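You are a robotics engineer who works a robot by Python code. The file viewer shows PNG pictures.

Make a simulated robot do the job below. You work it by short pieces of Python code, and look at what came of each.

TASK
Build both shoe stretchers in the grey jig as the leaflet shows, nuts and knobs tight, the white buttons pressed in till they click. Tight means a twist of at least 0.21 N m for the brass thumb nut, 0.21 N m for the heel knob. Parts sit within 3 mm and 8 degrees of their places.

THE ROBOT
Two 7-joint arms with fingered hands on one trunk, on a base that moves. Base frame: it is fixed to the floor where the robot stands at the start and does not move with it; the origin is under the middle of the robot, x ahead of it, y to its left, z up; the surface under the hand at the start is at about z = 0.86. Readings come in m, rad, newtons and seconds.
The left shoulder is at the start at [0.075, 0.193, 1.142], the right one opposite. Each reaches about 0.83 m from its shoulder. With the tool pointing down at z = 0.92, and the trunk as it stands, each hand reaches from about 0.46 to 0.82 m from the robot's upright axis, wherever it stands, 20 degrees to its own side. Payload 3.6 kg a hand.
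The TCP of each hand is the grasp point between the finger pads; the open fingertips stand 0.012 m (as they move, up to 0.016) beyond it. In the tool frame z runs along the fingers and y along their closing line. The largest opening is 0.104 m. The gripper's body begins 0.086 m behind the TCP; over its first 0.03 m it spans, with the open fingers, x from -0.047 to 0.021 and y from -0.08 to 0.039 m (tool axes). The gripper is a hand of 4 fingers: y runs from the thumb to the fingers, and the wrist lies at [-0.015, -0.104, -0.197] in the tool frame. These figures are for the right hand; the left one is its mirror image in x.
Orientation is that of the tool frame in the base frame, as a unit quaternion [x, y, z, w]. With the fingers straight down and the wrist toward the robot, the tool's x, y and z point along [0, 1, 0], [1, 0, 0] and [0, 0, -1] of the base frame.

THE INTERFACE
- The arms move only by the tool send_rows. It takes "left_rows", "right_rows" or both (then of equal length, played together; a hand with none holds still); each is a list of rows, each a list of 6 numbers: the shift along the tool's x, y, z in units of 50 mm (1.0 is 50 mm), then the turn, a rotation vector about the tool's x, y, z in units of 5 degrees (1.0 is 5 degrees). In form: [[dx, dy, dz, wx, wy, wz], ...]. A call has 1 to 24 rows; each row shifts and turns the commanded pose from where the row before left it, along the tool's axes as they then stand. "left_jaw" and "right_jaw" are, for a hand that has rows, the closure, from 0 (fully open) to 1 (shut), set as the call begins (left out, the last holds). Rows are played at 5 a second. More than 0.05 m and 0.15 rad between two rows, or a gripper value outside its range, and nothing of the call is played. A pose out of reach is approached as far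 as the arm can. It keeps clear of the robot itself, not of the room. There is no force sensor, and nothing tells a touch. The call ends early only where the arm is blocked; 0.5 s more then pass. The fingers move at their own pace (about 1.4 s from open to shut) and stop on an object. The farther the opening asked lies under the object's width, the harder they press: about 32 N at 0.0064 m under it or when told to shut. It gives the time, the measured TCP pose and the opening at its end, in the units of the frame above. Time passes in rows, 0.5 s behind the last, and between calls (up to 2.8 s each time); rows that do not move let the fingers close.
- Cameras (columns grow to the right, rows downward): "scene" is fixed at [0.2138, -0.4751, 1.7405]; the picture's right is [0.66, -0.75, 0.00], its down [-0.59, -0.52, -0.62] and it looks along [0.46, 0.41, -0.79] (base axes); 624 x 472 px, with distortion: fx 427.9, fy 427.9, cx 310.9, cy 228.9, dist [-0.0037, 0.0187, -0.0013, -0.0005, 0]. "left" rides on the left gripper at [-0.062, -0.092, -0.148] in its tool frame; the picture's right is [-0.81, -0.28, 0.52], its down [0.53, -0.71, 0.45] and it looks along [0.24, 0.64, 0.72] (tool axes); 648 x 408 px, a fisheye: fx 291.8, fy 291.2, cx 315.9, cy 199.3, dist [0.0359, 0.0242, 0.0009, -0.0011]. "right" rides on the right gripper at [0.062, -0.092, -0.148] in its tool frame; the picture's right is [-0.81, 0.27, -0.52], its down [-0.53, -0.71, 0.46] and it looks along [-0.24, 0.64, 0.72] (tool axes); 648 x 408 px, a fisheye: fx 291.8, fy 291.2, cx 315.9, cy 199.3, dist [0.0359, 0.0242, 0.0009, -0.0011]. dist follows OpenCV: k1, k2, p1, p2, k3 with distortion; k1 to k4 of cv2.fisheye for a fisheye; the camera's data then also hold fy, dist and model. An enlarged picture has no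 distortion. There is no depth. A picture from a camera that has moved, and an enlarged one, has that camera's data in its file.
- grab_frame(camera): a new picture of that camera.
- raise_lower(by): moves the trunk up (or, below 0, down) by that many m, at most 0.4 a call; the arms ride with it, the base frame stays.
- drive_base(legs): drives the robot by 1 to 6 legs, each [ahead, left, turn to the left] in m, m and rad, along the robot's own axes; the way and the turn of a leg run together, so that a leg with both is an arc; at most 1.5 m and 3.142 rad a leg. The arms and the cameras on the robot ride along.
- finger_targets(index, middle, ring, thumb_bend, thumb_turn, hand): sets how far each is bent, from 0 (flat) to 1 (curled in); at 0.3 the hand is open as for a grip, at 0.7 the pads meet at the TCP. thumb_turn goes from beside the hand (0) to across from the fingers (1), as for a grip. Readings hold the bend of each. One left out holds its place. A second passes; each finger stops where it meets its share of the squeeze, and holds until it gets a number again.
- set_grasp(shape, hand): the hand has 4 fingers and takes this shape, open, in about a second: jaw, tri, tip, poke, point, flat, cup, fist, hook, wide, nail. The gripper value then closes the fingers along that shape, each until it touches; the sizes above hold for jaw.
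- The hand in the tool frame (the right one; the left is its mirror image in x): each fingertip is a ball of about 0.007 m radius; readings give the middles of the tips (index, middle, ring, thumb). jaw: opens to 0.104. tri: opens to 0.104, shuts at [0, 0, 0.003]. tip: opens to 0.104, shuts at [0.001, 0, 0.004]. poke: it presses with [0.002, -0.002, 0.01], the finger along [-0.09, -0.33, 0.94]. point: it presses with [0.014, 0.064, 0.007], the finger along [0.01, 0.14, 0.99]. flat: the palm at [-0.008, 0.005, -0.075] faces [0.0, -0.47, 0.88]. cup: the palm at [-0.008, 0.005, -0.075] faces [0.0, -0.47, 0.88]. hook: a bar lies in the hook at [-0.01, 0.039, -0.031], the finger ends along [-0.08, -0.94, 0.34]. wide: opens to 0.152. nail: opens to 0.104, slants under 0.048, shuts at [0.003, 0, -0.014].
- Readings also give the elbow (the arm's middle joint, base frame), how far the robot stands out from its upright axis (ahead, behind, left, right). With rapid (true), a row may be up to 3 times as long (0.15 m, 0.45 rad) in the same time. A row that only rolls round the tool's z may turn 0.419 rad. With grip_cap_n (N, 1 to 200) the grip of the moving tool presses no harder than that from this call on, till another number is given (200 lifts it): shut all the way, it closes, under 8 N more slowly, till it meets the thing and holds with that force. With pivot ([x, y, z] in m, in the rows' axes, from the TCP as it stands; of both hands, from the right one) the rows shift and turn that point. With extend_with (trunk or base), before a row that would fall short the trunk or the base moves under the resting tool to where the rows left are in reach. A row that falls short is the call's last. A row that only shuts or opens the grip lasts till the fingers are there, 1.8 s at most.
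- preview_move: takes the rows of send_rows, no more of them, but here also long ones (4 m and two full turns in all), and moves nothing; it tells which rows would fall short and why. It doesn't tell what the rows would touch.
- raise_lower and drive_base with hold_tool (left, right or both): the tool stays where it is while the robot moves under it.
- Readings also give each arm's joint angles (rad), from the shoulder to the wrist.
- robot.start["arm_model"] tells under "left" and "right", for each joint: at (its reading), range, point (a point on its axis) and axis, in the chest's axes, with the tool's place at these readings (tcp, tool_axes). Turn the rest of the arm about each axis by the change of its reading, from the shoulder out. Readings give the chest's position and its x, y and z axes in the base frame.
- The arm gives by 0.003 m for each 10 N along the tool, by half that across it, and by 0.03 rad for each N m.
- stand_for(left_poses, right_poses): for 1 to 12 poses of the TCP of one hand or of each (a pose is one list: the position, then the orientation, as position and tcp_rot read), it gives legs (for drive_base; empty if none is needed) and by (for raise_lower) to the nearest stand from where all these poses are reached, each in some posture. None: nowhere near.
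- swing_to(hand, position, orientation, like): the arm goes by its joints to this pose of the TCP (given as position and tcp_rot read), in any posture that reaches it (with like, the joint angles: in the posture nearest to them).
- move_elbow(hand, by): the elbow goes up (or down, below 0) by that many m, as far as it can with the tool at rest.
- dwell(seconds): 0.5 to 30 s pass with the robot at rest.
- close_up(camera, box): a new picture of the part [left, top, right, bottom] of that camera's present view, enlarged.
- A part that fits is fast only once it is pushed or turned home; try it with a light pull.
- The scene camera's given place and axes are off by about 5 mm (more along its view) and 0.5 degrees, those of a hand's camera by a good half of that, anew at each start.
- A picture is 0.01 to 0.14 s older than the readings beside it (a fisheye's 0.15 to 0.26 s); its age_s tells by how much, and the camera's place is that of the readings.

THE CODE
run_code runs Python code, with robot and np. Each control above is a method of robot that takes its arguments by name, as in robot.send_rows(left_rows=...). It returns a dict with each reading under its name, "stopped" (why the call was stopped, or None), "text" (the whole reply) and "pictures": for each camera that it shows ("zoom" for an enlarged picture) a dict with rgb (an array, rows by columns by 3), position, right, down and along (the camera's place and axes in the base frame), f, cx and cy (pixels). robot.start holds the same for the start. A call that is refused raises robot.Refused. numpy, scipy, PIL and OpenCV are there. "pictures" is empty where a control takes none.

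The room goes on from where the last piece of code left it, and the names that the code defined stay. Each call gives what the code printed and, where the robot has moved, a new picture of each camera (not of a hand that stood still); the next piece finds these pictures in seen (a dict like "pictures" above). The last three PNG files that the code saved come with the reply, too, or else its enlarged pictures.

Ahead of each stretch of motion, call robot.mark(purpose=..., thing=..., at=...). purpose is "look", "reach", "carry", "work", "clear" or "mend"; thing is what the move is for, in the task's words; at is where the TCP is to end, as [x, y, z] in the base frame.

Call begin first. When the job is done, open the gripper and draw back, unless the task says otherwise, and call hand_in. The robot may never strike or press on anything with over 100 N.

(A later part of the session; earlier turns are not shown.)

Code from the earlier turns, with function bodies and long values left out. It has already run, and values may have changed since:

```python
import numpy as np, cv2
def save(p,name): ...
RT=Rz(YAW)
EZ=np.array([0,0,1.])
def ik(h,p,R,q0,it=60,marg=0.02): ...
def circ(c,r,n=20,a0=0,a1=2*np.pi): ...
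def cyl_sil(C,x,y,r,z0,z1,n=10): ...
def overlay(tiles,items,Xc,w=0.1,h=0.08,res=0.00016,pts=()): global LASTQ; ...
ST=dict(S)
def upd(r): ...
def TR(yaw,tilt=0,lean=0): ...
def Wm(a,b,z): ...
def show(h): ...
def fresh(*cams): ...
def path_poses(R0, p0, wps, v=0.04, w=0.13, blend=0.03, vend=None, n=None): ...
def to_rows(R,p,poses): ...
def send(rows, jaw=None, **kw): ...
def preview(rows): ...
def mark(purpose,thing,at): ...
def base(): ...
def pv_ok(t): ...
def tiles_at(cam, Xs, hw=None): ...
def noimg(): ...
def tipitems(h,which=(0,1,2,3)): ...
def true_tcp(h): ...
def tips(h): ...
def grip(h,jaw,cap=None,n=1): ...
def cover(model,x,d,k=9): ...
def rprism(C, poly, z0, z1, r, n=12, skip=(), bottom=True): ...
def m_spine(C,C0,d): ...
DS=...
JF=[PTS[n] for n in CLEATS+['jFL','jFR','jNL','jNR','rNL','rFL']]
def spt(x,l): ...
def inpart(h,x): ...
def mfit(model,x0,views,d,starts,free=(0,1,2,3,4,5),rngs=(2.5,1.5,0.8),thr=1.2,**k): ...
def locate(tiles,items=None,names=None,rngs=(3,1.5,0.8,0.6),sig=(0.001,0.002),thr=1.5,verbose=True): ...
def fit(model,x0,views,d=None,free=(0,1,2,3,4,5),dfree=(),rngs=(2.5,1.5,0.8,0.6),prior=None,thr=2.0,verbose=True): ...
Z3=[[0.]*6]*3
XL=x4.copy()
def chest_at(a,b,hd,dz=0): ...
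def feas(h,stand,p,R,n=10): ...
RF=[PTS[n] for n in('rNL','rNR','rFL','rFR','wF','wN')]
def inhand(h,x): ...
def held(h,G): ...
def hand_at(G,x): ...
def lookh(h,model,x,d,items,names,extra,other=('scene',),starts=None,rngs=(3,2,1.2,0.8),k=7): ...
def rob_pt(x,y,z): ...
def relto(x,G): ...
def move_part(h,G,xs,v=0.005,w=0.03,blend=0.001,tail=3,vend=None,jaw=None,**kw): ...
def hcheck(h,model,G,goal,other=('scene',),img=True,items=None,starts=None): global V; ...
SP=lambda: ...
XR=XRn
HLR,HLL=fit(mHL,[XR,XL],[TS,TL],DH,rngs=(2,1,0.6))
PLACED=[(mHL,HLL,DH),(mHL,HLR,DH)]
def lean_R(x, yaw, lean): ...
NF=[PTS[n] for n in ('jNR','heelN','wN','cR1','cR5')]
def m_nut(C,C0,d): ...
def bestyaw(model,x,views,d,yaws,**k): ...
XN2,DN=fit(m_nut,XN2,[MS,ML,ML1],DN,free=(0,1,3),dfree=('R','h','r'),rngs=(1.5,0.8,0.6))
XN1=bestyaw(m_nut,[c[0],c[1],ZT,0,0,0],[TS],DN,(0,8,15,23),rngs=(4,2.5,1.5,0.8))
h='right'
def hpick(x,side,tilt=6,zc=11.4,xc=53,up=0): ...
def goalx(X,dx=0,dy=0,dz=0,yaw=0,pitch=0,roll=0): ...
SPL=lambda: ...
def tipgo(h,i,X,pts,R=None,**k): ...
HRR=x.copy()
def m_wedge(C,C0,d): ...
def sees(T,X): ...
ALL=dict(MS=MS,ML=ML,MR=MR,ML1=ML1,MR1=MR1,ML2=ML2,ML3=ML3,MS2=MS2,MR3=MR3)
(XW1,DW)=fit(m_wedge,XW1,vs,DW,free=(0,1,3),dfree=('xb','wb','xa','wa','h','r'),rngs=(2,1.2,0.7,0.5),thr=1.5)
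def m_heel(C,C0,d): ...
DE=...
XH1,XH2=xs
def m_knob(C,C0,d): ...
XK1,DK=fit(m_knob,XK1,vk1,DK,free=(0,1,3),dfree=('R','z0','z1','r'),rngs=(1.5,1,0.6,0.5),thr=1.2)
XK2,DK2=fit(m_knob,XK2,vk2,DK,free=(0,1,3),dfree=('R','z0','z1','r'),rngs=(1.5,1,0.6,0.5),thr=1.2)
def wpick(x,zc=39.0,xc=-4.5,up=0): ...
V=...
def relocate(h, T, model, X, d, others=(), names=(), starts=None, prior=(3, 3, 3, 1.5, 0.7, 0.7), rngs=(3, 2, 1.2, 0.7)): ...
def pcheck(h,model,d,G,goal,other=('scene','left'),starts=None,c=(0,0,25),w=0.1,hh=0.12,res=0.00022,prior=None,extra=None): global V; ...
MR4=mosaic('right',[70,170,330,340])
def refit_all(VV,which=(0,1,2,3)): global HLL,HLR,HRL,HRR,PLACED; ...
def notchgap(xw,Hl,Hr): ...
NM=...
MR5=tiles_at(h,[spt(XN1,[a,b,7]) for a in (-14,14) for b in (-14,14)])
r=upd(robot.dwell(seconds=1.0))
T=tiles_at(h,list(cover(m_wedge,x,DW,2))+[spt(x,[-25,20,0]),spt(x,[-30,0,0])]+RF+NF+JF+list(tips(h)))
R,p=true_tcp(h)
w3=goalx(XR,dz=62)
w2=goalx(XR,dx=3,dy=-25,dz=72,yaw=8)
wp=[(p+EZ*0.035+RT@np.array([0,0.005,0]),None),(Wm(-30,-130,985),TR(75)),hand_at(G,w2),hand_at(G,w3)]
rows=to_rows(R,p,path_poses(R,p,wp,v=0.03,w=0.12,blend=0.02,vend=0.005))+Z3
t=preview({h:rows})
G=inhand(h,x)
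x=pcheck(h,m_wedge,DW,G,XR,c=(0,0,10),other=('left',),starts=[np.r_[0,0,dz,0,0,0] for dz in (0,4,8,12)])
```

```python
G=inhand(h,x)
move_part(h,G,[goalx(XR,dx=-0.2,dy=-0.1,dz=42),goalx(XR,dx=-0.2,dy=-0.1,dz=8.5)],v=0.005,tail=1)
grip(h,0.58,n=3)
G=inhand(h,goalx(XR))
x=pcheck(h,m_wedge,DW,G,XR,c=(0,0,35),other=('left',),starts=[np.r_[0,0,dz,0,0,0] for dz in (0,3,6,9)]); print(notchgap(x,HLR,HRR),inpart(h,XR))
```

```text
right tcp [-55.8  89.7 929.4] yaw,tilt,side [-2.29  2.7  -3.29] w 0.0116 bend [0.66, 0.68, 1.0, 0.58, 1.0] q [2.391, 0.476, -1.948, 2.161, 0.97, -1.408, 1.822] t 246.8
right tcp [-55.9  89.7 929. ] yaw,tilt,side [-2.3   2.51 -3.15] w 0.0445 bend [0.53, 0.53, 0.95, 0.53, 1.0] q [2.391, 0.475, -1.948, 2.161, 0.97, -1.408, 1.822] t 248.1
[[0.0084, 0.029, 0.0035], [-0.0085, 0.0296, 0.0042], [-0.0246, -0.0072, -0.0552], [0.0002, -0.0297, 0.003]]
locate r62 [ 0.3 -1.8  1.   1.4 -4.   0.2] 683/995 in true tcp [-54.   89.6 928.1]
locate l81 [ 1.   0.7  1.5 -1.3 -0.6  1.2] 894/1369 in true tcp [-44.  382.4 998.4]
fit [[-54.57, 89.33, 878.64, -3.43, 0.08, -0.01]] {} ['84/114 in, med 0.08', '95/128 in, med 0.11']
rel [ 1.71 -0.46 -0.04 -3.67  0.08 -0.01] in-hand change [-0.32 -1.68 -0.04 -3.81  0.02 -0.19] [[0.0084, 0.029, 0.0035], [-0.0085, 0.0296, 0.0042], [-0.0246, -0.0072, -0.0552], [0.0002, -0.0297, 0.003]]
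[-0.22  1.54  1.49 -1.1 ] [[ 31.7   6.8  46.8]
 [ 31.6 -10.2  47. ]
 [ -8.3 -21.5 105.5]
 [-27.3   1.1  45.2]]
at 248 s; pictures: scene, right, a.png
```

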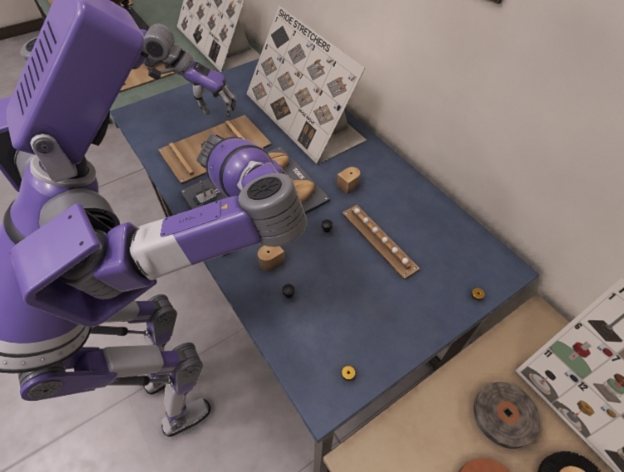

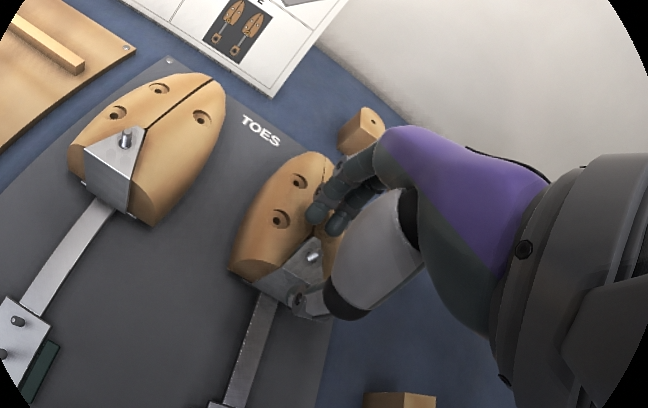

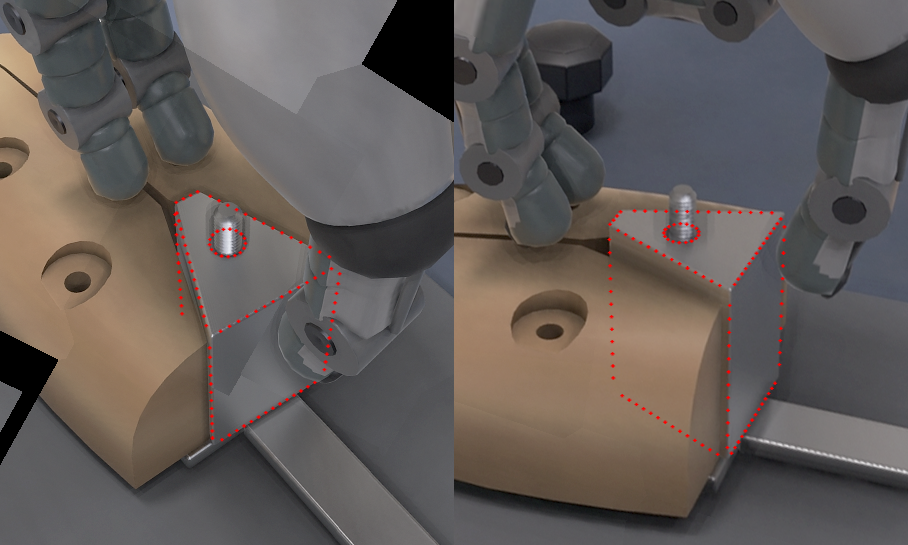

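```python
WR=x.copy()
VV=V
y=fit(m_spine,goalx(XR,dx=0.8),VV,DS,free=(0,1,3),rngs=(1.5,0.8,0.5),thr=1.5); print(relto(y,XR))
refit_all(VV,(2,3))
def m_stud(C,C0,d): return cyl_sil(C,0,0,2.95,d.get('z0',47.5),54.5,8)+[circ([0,0,57.17],1.92,12)]
for X in (XR,XL): print(relto(fit(m_stud,X,VV,{},free=(0,1),rngs=(2,1,0.6),thr=1.2),X))
fresh('scene'); TS=tiles_at('scene',[spt(X,[0,0,7]) for X in (XN1,XN2)])
XN1=bestyaw(m_nut,XN1,[TS,MR5],DN,(0,8,15,22)); XN2=bestyaw(m_nut,XN2,[TS,MR4],DN,(0,8,15,22))
def yrange(h,st,p,ys=range(-120,241,15)):
    cp,cR=chest_at(*st); out={}
    q0=feas(h,st,p,TR(45 if h=='right' else -45))
    if q0 is None: return None
    y0=45 if h=='right' else -45; lim=[]
    for s in (-1,1):
        q=q0.copy(); y=y0
        while abs(y-y0)<250:
            q2,e=ik(h,cR.T@(p-cp),cR.T@TR(y+5*s),q,60,marg=0.06)
            if e>1e-3 or np.abs(q2-q).max()>0.35: break
            q=q2; y+=5*s
        lim.append(y)
    return lim
for st in [tuple(base()),(-500,130,0),(-570,130,0),(-540,220,0),(-420,100,0)]:
    print(np.round(st),[yrange('right',st,spt(X,[0,0,60])) for X in (XR,XL)],[yrange('right',st,spt(X,[0,0,12])) for X in (XN1,XN2)])
print([ (k,ST[k]) for k in ST if 'allow' in k])
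noimg()
```

```text
fit [[-55.23, 89.96, 878.68, 0.25, 0.0, 0.0]] {} ['109/315 in, med 0.12', '85/327 in, med 0.38']
[1.06 0.17 0.   0.01 0.   0.  ]
fit [[-55.91, 90.51, 879.09, -0.28, 0.09, 0.35]] {} ['137/190 in, med 0.10', '131/178 in, med 0.13']
[-1.03  0.49  0.41 -0.34  0.09  0.35] -> [ 0.38  0.72  0.41 -0.52  0.09  0.35]
fit [[-55.18, 89.12, 878.78, 0.93, 0.06, 0.45]] {} ['49/158 in, med 0.16', '60/158 in, med 0.13']
[-0.14 -0.25  0.11  0.46  0.06  0.45] -> [ 1.1  -0.66  0.11  0.69  0.06  0.45]
fit [[-54.96, 89.57, 878.68, 0.24, 0.0, 0.0]] {} ['21/28 in, med 0.08', '16/28 in, med 0.12']
[ 1.32 -0.21  0.    0.    0.    0.  ]
fit [[-56.3, 222.3, 878.68, 0.06, 0.0, 0.0]] {} ['27/28 in, med 0.12', '25/28 in, med 0.09']
[-0.13 -0.16  0.    0.    0.    0.  ]
fit [[-151.74, -385.69, 861.79, 15.12, 0.0, 0.0]] {} ['46/106 in, med 0.36', '58/110 in, med 0.29']
fit [[211.76, -407.07, 861.79, 38.17, 0.0, 0.0]] {} ['69/110 in, med 0.22', '0/110 in, med 9.00']
[-540.  128.    0.] [[-115, 230], [-90, 185]] [[-160, 160], None]
[-500  130    0] [[-110, 245], [-90, 235]] [[-155, 165], None]
[-570  130    0] [[-120, 215], [-80, 160]] [[-170, 155], None]
[-540  220    0] [[-115, 225], [-115, 230]] [[-195, 75], None]
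[-420  100    0] [None, [-60, 240]] [[-55, 180], None]
[("left joints allow a turn about the tool's z of", [2.967, -2.793]), ("right joints allow a turn about the tool's z of", [1.571, -4.189])]
at 248 s; pictures: z.png
```

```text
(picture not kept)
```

```python
XR=goalx(XR,dx=1.15,dy=0.0); PLACED.append((m_wedge,WR,DW))
def npick(x,yaw,zc=7.5,up=0,yc=1.2):
    R=TR(yaw); return spt(x,[0,0,zc+up])-R@np.array([0,yc/1000,0.0036]),R
pg,Rg=npick(XN1,60); ph,_=npick(XN1,60,up=24)
R,p=true_tcp(h)
wp=[(p+EZ*0.035,None),(Wm(-100,-150,960),TR(30)),(ph+EZ*0.025+RT@np.array([0.005,0.02,0]),TR(57)),(ph,Rg)]
rows=to_rows(R,p,path_poses(R,p,wp,v=0.042,w=0.14,blend=0.025,vend=0.008))+Z3
t=preview({h:rows}); print(len(rows),t)
if pv_ok(t):
    mark('reach','brass thumb nut',pg)
    send({h:rows}); fresh(h,'scene'); show(h)
    T=tiles_at(h,list(cover(m_nut,XN1,DN,6))+RF+NF+JF+list(tips(h))+[spt(XK1,[0,0,15])])
    LOOSE=lambda: [(m_knob,XK1,DK),(m_knob,XK2,DK),(m_heel,XH1,DE),(m_heel,XH2,DE)]
    locate(T,SP()+LOOSE(),NM(),rngs=(4,2.5,1.5,0.8))
    Ts=tiles_at('scene',list(cover(m_nut,XN1,DN,6))+list(tips(h)))
    x=mfit(m_nut,XN1,[T],DN,[[0,0,dz,y,0,0] for y in (0,8,15,22) for dz in (-1.5,0,1.5)],free=(0,1,2,3),rngs=(3,2,1.2,0.7)); print(relto(x,XN1),inpart(h,np.r_[x[:3],60,0,0]))
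    save(np.hstack([overlay(v,[(m_nut,x,DN)]+tipitems(h,(0,1,3)),spt(XN1,[0,0,18]),0.09,0.08,0.00014) for v in (T,Ts)]),'a.png')
```

```text
18 every row is in reach
right fingertips at the last pose, as now bent (base frame): [[0.507, -0.309, 0.896], [0.519, -0.321, 0.896], [0.506, -0.358, 0.955], [0.472, -0.357, 0.897]]
right tcp [-155.7 -386.9  898.3] yaw,tilt,side [59.73 -0.36 -0.02] w 0.0444 bend [0.53, 0.53, 0.95, 0.53, 1.0] q [2.44, 1.667, -2.009, 1.384, 2.192, -1.339, -1.426] t 251.8
locate r63 [ 1.5 -0.6  1.5  1.8 -1.6  0.4] 544/851 in true tcp [-155.9 -387.   899.3]
fit [[-150.09, -385.25, 860.54, 9.98, 0.0, 0.0]] {} ['87/110 in, med 0.13']
[ 1.71 -0.01 -1.24 -5.14  0.    0.  ] [[ 24.6  12.5  35.2]
 [ 25.1  -4.4  34.4]
 [-11.5 -20.5  94. ]
 [-34.2   4.5  35.9]]
at 252 s; pictures: scene, right, a.png
```

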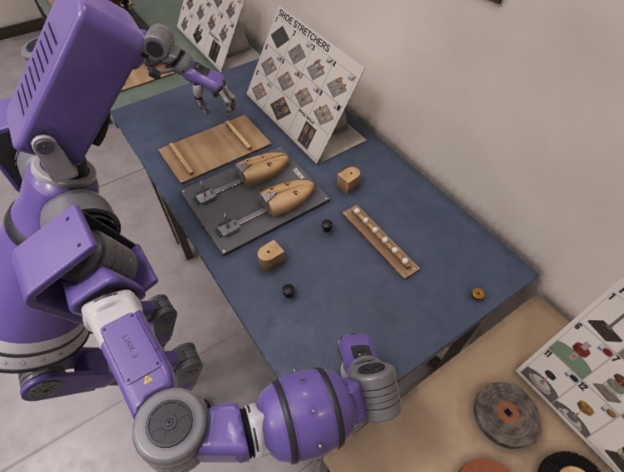

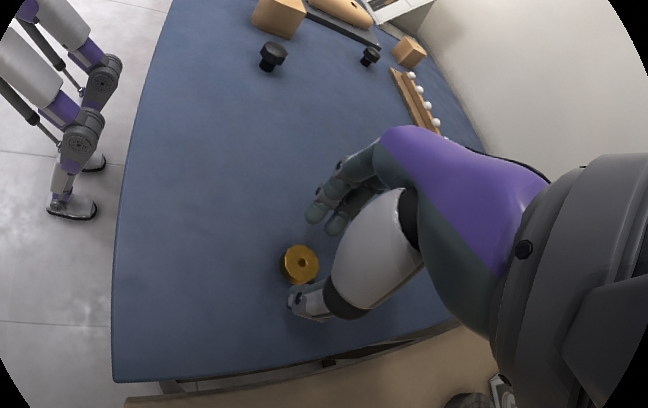

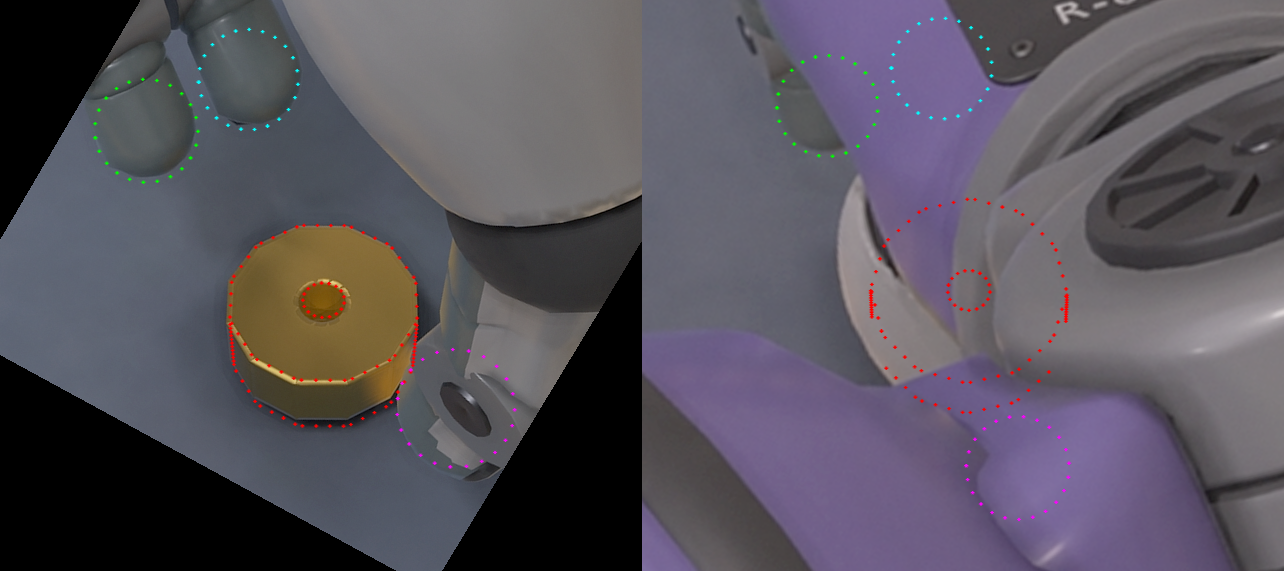

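```python
xs,DN2=fit(m_nut,np.r_[x[:2]-[0.8,0.2],861.8,x[3:]],[TS,MR5,T],DN,free=(0,1,3),dfree=('R','h','r'),rngs=(2,1.2,0.7,0.5),thr=1.2)
print(DN)
x2,DN3=fit(m_nut,x,[T],dict(DN,h=12),free=(0,1,2,3),dfree=('h','r'),rngs=(1.2,0.7,0.5),thr=1.2)
save(np.hstack([overlay(v,[(m_nut,xs,DN2)],spt(XN1,[0,0,7]),0.045,0.045,0.0001) for v in (T,TS,MR5)]),'a.png')
```

```text
fit [[-151.58, -385.48, 861.8, 10.47, 0.0, 0.0]] {'R': 13.47, 'h': 13.54, 'r': 3.45} ['64/106 in, med 0.22', '72/110 in, med 0.11', '70/110 in, med 0.25']
{'R': np.float64(13.845070669897899), 'h': np.float64(13.180078717805076), 'r': np.float64(2.9868246417278996)}
fit [[-152.59, -386.18, 867.16, 9.96, 0.0, 0.0]] {'h': 10.04, 'r': 3.33} ['102/110 in, med 0.03']
at 252 s; pictures: a.png
```

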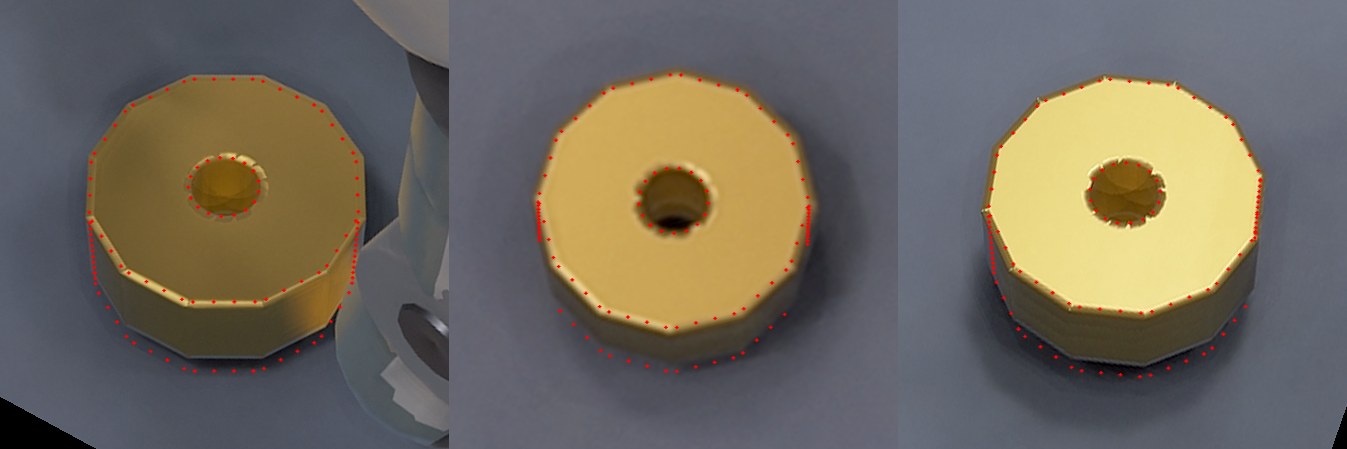

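```python
def m_nut(C,C0,d):
    P_=[(d['R']*np.cos(a),d['R']*np.sin(a)) for a in np.arange(12)*np.pi/6]
    return rprism(C,P_,d['z0'],d['h'],0.5,n=5)+cyl_sil(C,0,0,d['R']-0.25,d['z0']+2,d['h']-2,5)+[circ([0,0,d['h']],d['r'],18)]
DN=dict(R=13.9,h=13.4,z0=2.8,r=3.4)
XN1,DN=fit(m_nut,xs,[TS,MR5,T],DN,free=(0,1,3),dfree=('R','h','r','z0'),rngs=(1.2,0.7,0.5),thr=1.2)
c=spt(XN2,[0,0,7]); ks=[k for k,Tt in ALL.items() if sees(Tt,c)]; print(ks)
XN2=bestyaw(m_nut,XN2,[ALL[k] for k in ks if k in('MS','MR','MR1','MS2','ML','ML1')],DN,(0,8,15,22))
save(np.vstack([np.hstack([overlay(v,[(m_nut,XN1,DN)],spt(XN1,[0,0,7]),0.045,0.04,0.00015) for v in (T,TS,MR5,T,T,T)]),np.hstack([overlay(ALL[k],[(m_nut,XN2,DN)],c,0.045,0.04,0.00015) for k in (ks*3)[:6]])]),'a.png')
x=fit(m_nut,XN1,[T],DN,free=(0,1,2,3),rngs=(1.2,0.7,0.5),thr=1.2); print(relto(x,XN1))
```

```text
fit [[-151.54, -385.56, 861.8, 10.28, 0.0, 0.0]] {'R': 13.68, 'h': 13.58, 'r': 3.43, 'z0': 2.41} ['74/83 in, med 0.10', '62/83 in, med 0.10', '52/88 in, med 0.21']
['MS', 'ML', 'ML1', 'MR1', 'MS2']
fit [[211.97, -407.23, 861.79, 40.14, 0.0, 0.0]] {} ['56/83 in, med 0.16', '22/88 in, med 0.47', '56/88 in, med 0.10', '8/88 in, med 0.42', '51/83 in, med 0.25']
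fit [[-153.1, -386.47, 865.05, 10.44, 0.0, 0.0]] {} ['85/88 in, med 0.06']
[-1.7  -0.61  3.25  0.16  0.    0.  ]
at 252 s; pictures: a.png
```

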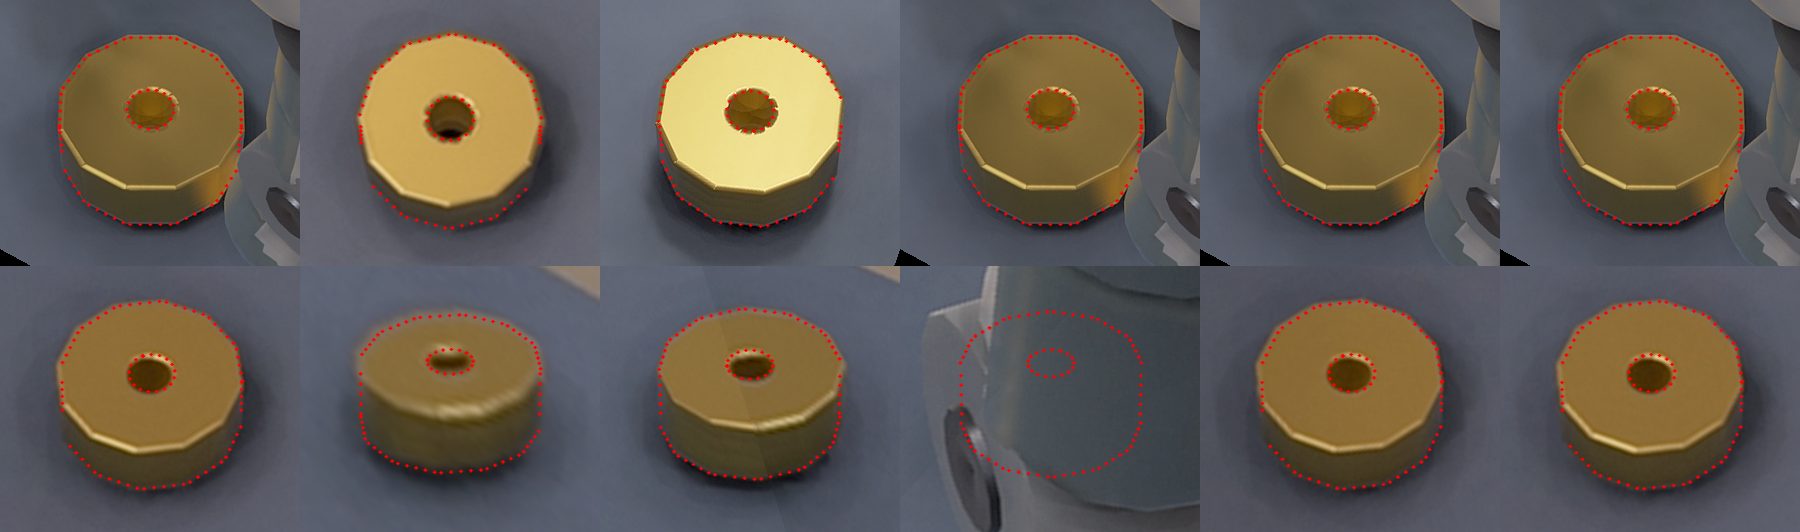

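```python
DN['R']=13.93; XN1=fit(m_nut,XN1,[TS,MR5,T],DN,free=(0,1,3),rngs=(0.7,0.5),thr=1.2)
pg,Rg=npick(XN1,55.3,zc=8.0,yc=0.5)
R,p=true_tcp(h); send({h:to_rows(R,p,path_poses(R,p,[(pg,Rg)],v=0.009))+Z3},{h:0.6}); fresh(h); show(h)
T=tiles_at(h,list(cover(m_nut,XN1,DN,6))+RF+NF+JF+list(tips(h))+[spt(XK1,[0,0,15])])
locate(T,SP()+LOOSE(),NM(),rngs=(4,2.5,1.5,0.8))
locate(T,SP()+LOOSE()+[(m_nut,XN1,DN)]*4,NM(),rngs=(2.5,1.5,0.8))
x=fit(m_nut,XN1,[T],DN,free=(0,1,3),rngs=(2,1.2,0.7,0.5),thr=1.2); print(relto(x,XN1),inpart(h,np.r_[x[:3],55.3,0,0]))
save(overlay(T,[(m_nut,x,DN)]+tipitems(h,(0,1,3)),spt(XN1,[0,0,10]),0.09,0.08,0.00012),'a.png')
```

```text
fit [[-151.29, -385.57, 861.8, 10.41, 0.0, 0.0]] {} ['45/78 in, med 0.25', '42/83 in, med 0.25', '83/88 in, med 0.10']
right tcp [-151.4 -385.   875.3] yaw,tilt,side [55.37  0.06  0.15] w 0.0417 bend [0.54, 0.54, 0.95, 0.55, 1.0] q [2.393, 1.665, -2.054, 1.395, 2.229, -1.215, -1.414] t 253.5
locate r64 [ 1.   0.8  2.9  0.3 -1.3  0. ] 441/654 in true tcp [-150.5 -385.   873.6]
locate r64 [ 0.9  0.8  3.2  0.5 -1.2  0.1] 743/1004 in true tcp [-150.4 -384.9  873.5]
fit [[-151.29, -385.56, 861.8, 10.0, 0.0, 0.0]] {} ['82/88 in, med 0.05']
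[-0.    0.01  0.   -0.41  0.    0.  ] [[ 28.9   8.7   8.7]
 [ 29.5  -8.2   7.2]
 [ -6.2 -25.1  66.8]
 [-28.3  -1.2   8.2]]
at 254 s; pictures: scene, right, a.png
```

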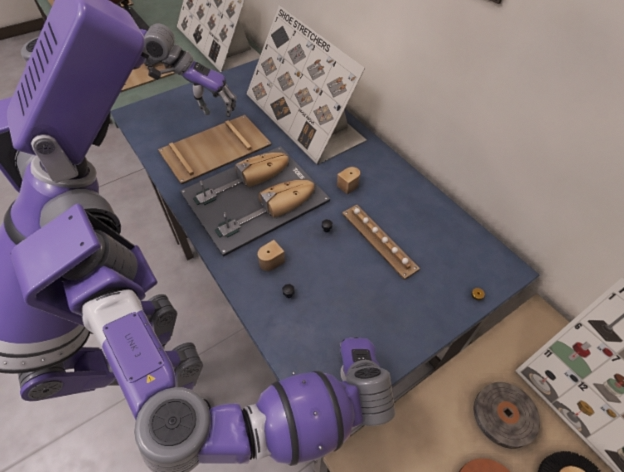

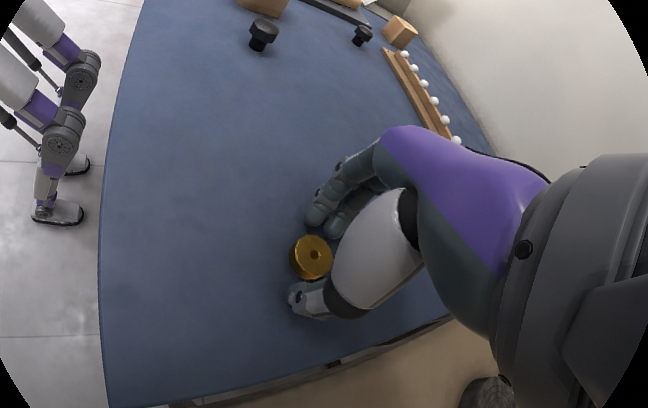

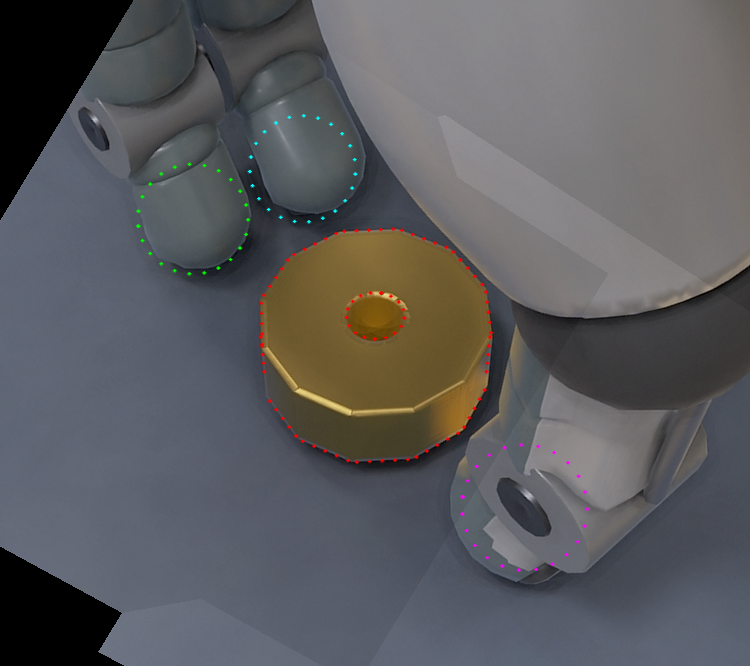

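```python
grip(h,1.0,cap=15,n=3)
T=tiles_at(h,list(cover(m_nut,XN1,DN,6))+RF+NF+JF+list(tips(h))+[spt(XK1,[0,0,15])])
locate(T,SP()+LOOSE(),NM(),rngs=(4,2.5,1.5,0.8))
x=mfit(m_nut,XN1,[T],DN,[[dx*0.57,dx*0.82,0,0,0,0] for dx in (-4,-2,0,2,4)],free=(0,1,3,4,5),rngs=(2,1.2,0.7,0.5)); print(relto(x,XN1),inpart(h,np.r_[x[:3],55.3,0,0]))
save(overlay(T,[(m_nut,x,DN)]+tipitems(h,(0,1,3)),spt(XN1,[0,0,10]),0.09,0.08,0.00012),'a.png')
```

```text
right tcp [-151.5 -385.2  875.3] yaw,tilt,side [55.37  0.06  0.15] w 0.0203 bend [0.63, 0.63, 0.97, 0.61, 1.0] q [2.393, 1.665, -2.054, 1.395, 2.229, -1.215, -1.414] t 255.2
[[0.0095, 0.0159, 0.0041], [-0.0094, 0.0166, 0.0035], [-0.0252, -0.0065, -0.0578], [-0.0001, -0.0191, 0.0026]]
locate r65 [ 1.1  0.7  2.9  0.7 -1.4 -0.5] 434/656 in true tcp [-150.6 -385.1  873.7]
fit [[-151.4, -386.49, 861.8, 9.74, 0.45, 0.27]] {} ['69/88 in, med 0.06']
[-0.27 -0.89  0.   -0.67  0.45  0.27] [[ 17.5   9.7   7.9]
 [ 18.2  -9.2   8.4]
 [ -5.  -25.2  69.6]
 [-17.5   0.    9.3]]
at 255 s; pictures: scene, right, a.png
```

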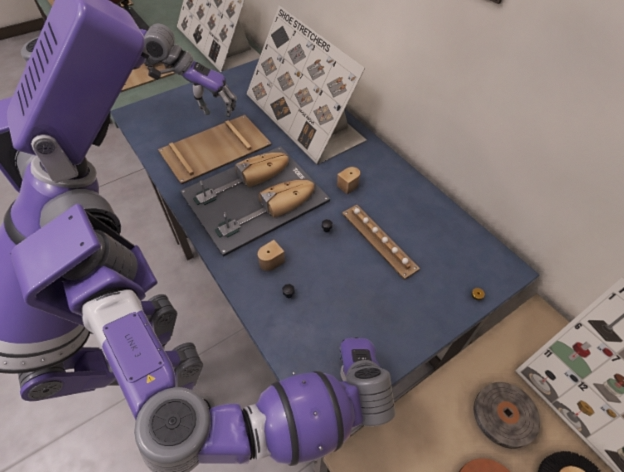

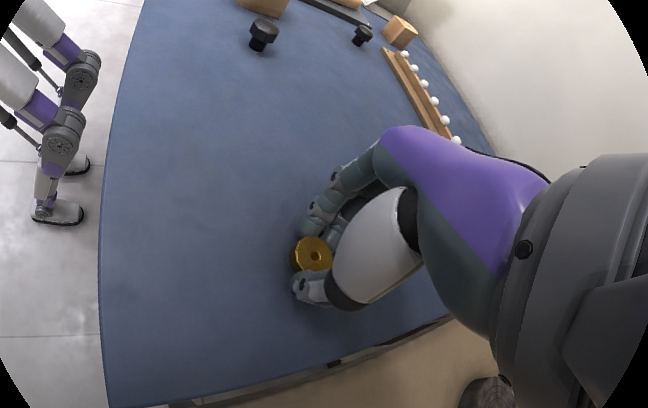

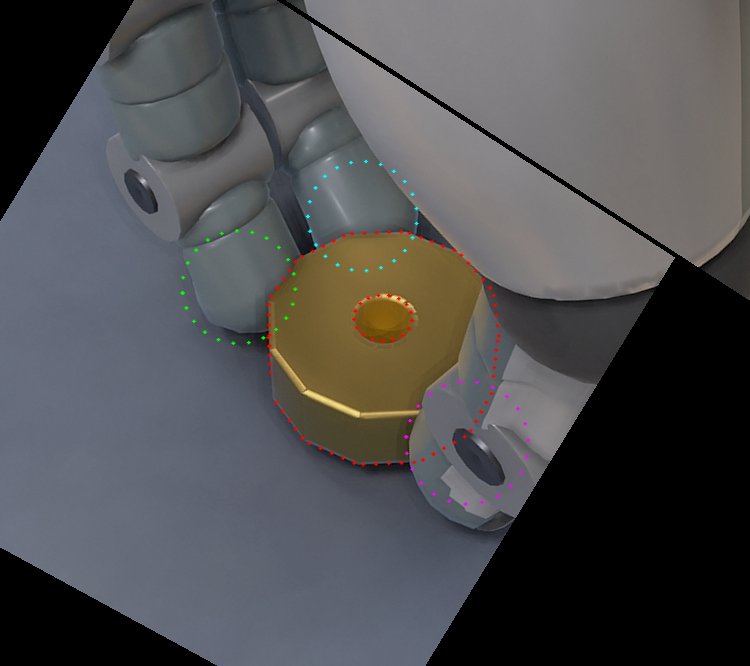

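```python
G=inhand(h,x); R,p=true_tcp(h); dyaw=x[3]-55.4
w3=goalx(XR,dz=62,yaw=175+dyaw); w2=goalx(XR,dx=-3,dy=-20,dz=78,yaw=168+dyaw)
wp=[(p+EZ*0.045+RT@np.array([0,0.005,0]),None),(Wm(-90,-150,965),TR(115)),hand_at(G,w2),hand_at(G,w3)]
rows=to_rows(R,p,path_poses(R,p,wp,v=0.036,w=0.13,blend=0.02,vend=0.005))+Z3
t=preview({h:rows}); print(len(rows),t)
p3,R3=hand_at(G,w3)
print(robot.preview_move(right_rows=to_rows(R,p,[hand_at(G,w2),(p3,R3)])+[[0,0,0,0,0,3.]]*18)['text'])
if pv_ok(t):
    mark('carry','brass thumb nut',hand_at(G,goalx(XR,dz=52,yaw=175+dyaw))[0])
    send({h:rows}); fresh(h); show(h)
    x=pcheck(h,m_nut,DN,G,XR,c=(0,0,2),other=('left',),w=0.07,hh=0.07,res=0.00012,starts=[np.r_[0,0,dz,0,0,0] for dz in (0,-1.5,1.5)])
```

```text
23 every row is in reach
right fingertips at the last pose, as now bent (base frame): [[0.689, 0.098, 0.948], [0.695, 0.115, 0.948], [0.722, 0.122, 1.01], [0.725, 0.095, 0.949]]
every row is in reach
right fingertips at the last pose, as now bent (base frame): [[0.71, 0.083, 0.948], [0.693, 0.089, 0.948], [0.686, 0.116, 1.01], [0.713, 0.119, 0.949]]
right tcp [-55.9  89.  952.3] yaw,tilt,side [175.34  -0.07  -0.09] w 0.0194 bend [0.64, 0.63, 1.0, 0.61, 1.0] q [2.232, 0.229, -1.801, 1.136, 2.311, -1.815, -2.147] t 260.1
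locate r66 [ 1.  -0.3  0.9  1.1 -1.5 -2. ] 630/888 in true tcp [-56.6  88.7 952.2]
locate l82 [ 1.   0.7  1.5 -0.9 -0.4  1.5] 1052/1493 in true tcp [-43.9 382.3 998.4]
fit [[-55.15, 89.0, 939.78, 131.04, 5.17, 1.4]] {} ['54/83 in, med 0.12', '40/83 in, med 0.25']
rel [ -0.02  -0.79  61.1  130.8    5.17   1.4 ] in-hand change [ 0.33  0.07 -0.53  1.34  4.67  1.38] [[0.009, 0.0153, 0.0039], [-0.0083, 0.0166, 0.0037], [-0.0262, -0.0046, -0.0654], [-0.0001, -0.0191, 0.0026]]
at 260 s; pictures: scene, right, a.png
```

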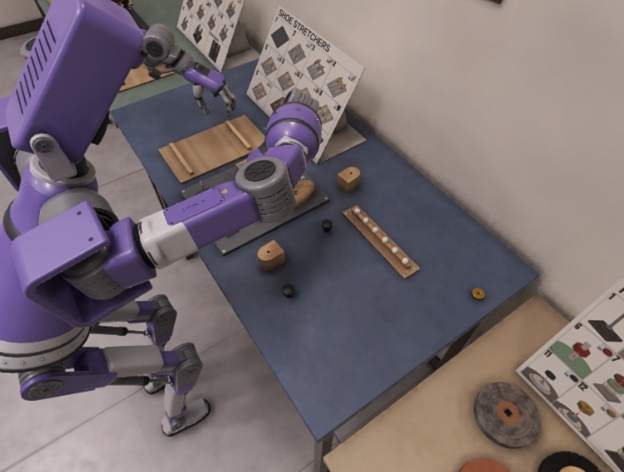

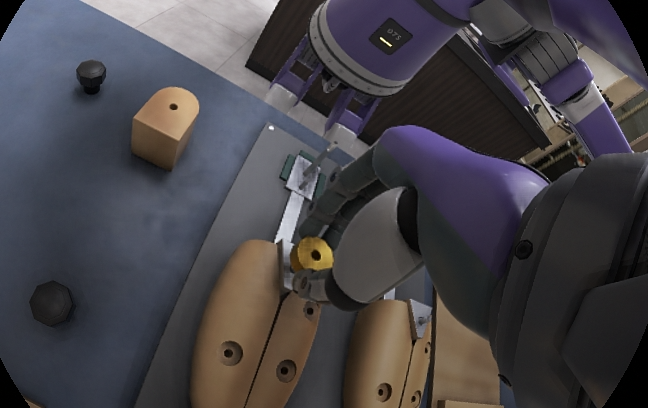

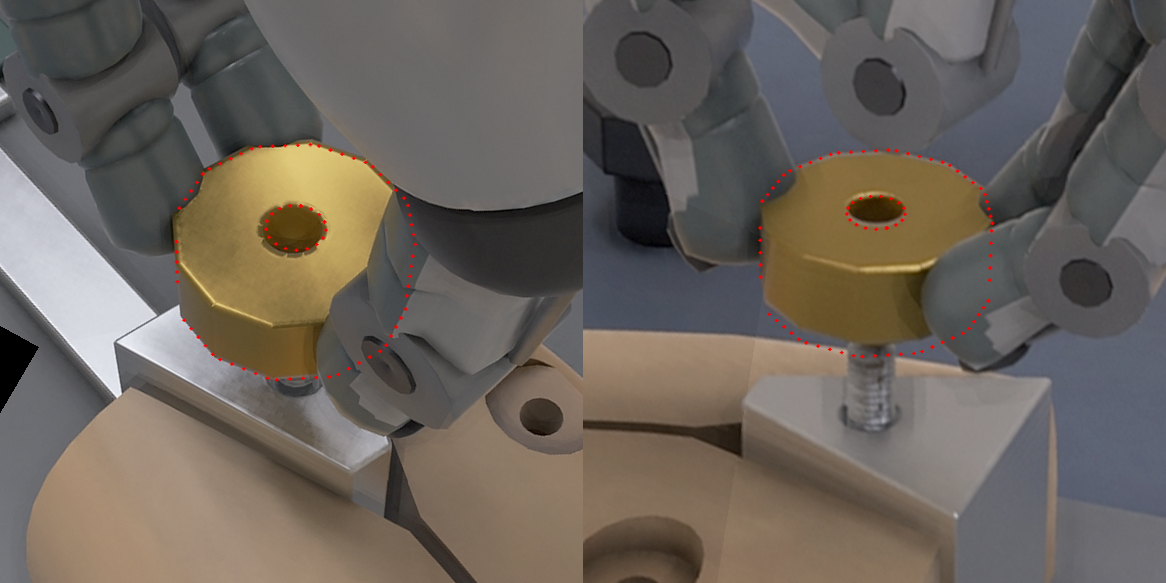

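```python
x0=held(h,G)
xa,Da=fit(m_nut,x0,V,dict(DN,z0=3.3),free=(0,1,2,3,4,5),dfree=('z0','R','r'),rngs=(1.5,1,0.6,0.4),thr=1.0,prior=[3,3,3,3,3,3]); print(relto(xa,XR),relto(xa,x0))
for v in V:
    xb=fit(m_nut,xa,[v],Da,free=(0,1,2,3,4,5),rngs=(0.8,0.5,0.4),thr=1.0,prior=[1,1,1,3,3,3]); print(relto(xb,XR))
save(np.hstack([overlay(v,[(m_nut,xa,Da),(m_stud,XR,{})],spt(x,[0,0,2]),0.05,0.05,0.00008) for v in V]),'a.png')
```

```text
fit [[-55.02, 89.0, 940.03, 131.17, 2.63, -0.2]] {'z0': 3.16, 'R': 13.78, 'r': 3.35} ['63/88 in, med 0.13', '59/88 in, med 0.14']
[  0.11  -0.79  61.35 130.93   2.63  -0.2 ] [ 0.25 -0.04 -0.28  1.48  2.12 -0.22]
fit [[-54.83, 88.9, 940.29, 131.55, 2.64, -0.35]] {} ['64/83 in, med 0.09']
[  0.3   -0.89  61.61 131.31   2.64  -0.35]
fit [[-55.03, 88.91, 940.0, 131.18, 2.68, -0.05]] {} ['59/83 in, med 0.13']
[  0.1   -0.88  61.32 130.94   2.68  -0.05]
at 260 s; pictures: a.png
```

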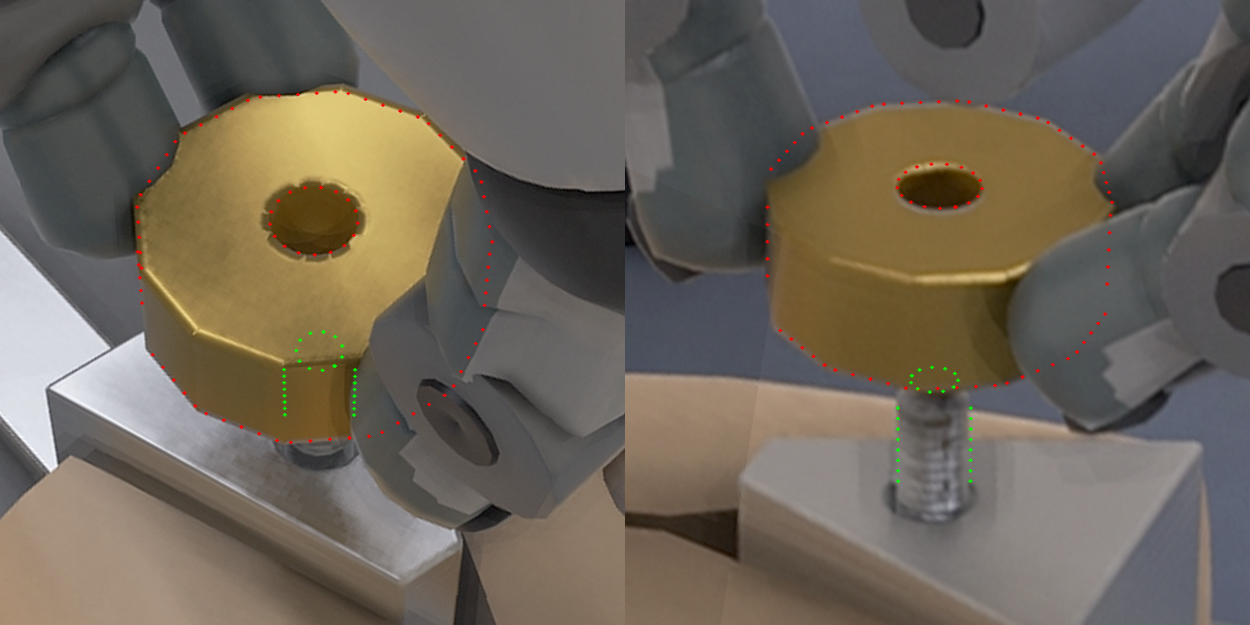

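```python
DN=Da; x=xa; G=inhand(h,x); ny=relto(x,XR)[3]
move_part(h,G,[goalx(XR,dx=0.15,dz=60,yaw=ny),goalx(XR,dx=0.15,dz=52.5,yaw=ny)],v=0.002)
x=pcheck(h,m_nut,DN,G,XR,c=(0,0,4),other=('left',),w=0.06,hh=0.06,res=0.0001,starts=[np.r_[0,0,dz,0,0,0] for dz in (0,1.5,3,4.5)]); print(relto(held(h,G),XR))
```

```text
right tcp [-57.   90.1 943.2] yaw,tilt,side [175.38   2.29  -1.92] w 0.0182 bend [0.64, 0.64, 1.0, 0.62, 1.0] q [2.196, 0.227, -1.785, 1.098, 2.318, -1.831, -2.182] t 262.2
locate r67 [ 1.2 -0.1  0.1  2.2 -0.4 -0.1] 646/921 in true tcp [-56.7  89.3 943.5]
locate l83 [ 1.   0.8  1.4 -1.  -0.6  1.5] 1047/1489 in true tcp [-44.  382.4 998.4]
fit [[-55.51, 89.57, 931.07, 130.59, -1.67, 2.02]] {} ['55/83 in, med 0.10', '61/83 in, med 0.09']
rel [ -0.37  -0.22  52.39 130.35  -1.67   2.02] in-hand change [-0.39  0.25 -0.21 -0.55 -1.38  1.95] [[0.009, 0.0153, 0.0039], [-0.0083, 0.0166, 0.0037], [-0.0262, -0.0046, -0.0654], [-0.0001, -0.0191, 0.0026]]
[ -0.43   0.24  52.61 130.9   -0.28   0.07]
at 262 s; pictures: scene, right, a.png
```

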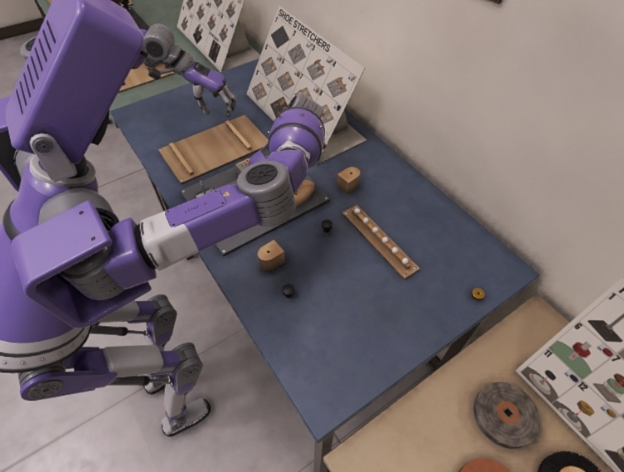

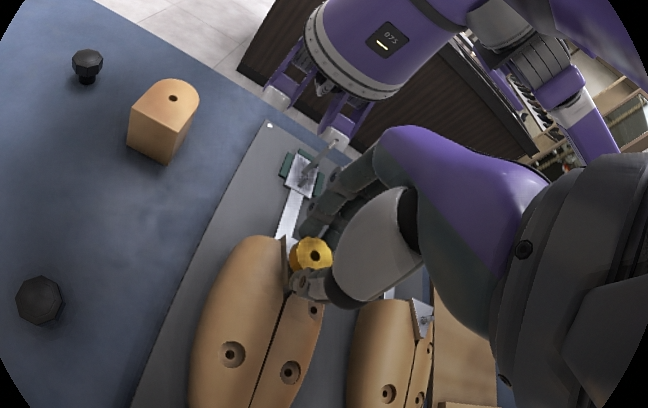

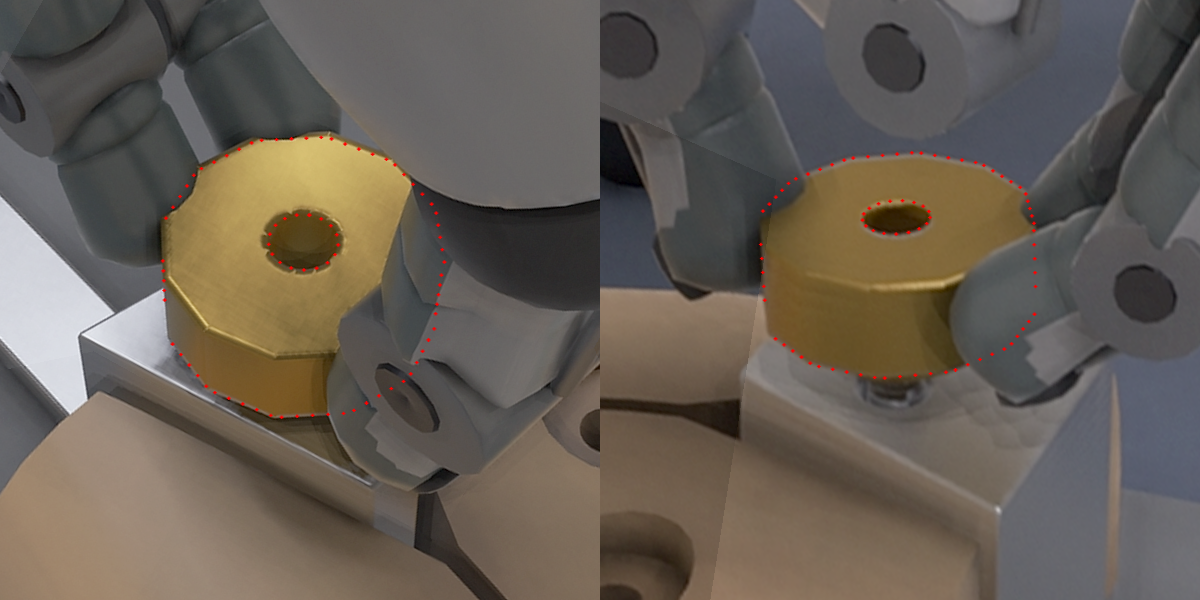

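```python
R,p=true_tcp(h); cn=R.T@(spt(x,[0,0,8])-p); print(cn*1000)
R1=TR(175.4); pz=lambda z,R1=R1: spt(XR,[0.1,0,z+8])-R1@cn
G=inhand(h,x)
send({h:to_rows(R,p,path_poses(R,p,[(pz(51.5),R1),(pz(46.5),R1)],v=0.0015,w=0.03))+Z3}); fresh(h); show(h)
x=pcheck(h,m_nut,DN,G,XR,c=(0,0,4),other=('left',),w=0.06,hh=0.06,res=0.0001,starts=[np.r_[0,0,dz,0,0,0] for dz in (0,1.5,3,4.5)]); print(relto(held(h,G),XR))
```

```text
[-0.2301 -1.6606  4.3835]
right tcp [-55.7  89.1 939.3] yaw,tilt,side [175.18  -0.07  -0.09] w 0.0198 bend [0.65, 0.64, 1.0, 0.61, 1.0] q [2.243, 0.222, -1.834, 1.136, 2.327, -1.792, -2.161] t 264.3
locate r68 [-0.1 -0.5 -0.1  2.7 -1.5 -0.4] 593/874 in true tcp [-56.3  89.7 939.9]
locate l84 [ 0.8  0.9  1.6 -1.   0.1  0.4] 1067/1468 in true tcp [-44.1 382.2 998.3]
fit [[-54.97, 89.41, 929.03, 130.24, 1.02, 0.46]] {} ['55/88 in, med 0.10', '54/83 in, med 0.10']
rel [  0.16  -0.38  50.35 130.     1.02   0.46] in-hand change [ 0.02  0.34  1.46 -0.34 -0.11 -1.26] [[0.0087, 0.0138, 0.0024], [-0.0089, 0.0148, 0.0037], [-0.0262, -0.0046, -0.0654], [0.0004, -0.018, 0.003]]
[  0.42  -0.22  48.89 130.34   1.11   1.73]
at 264 s; pictures: scene, right, a.png
```

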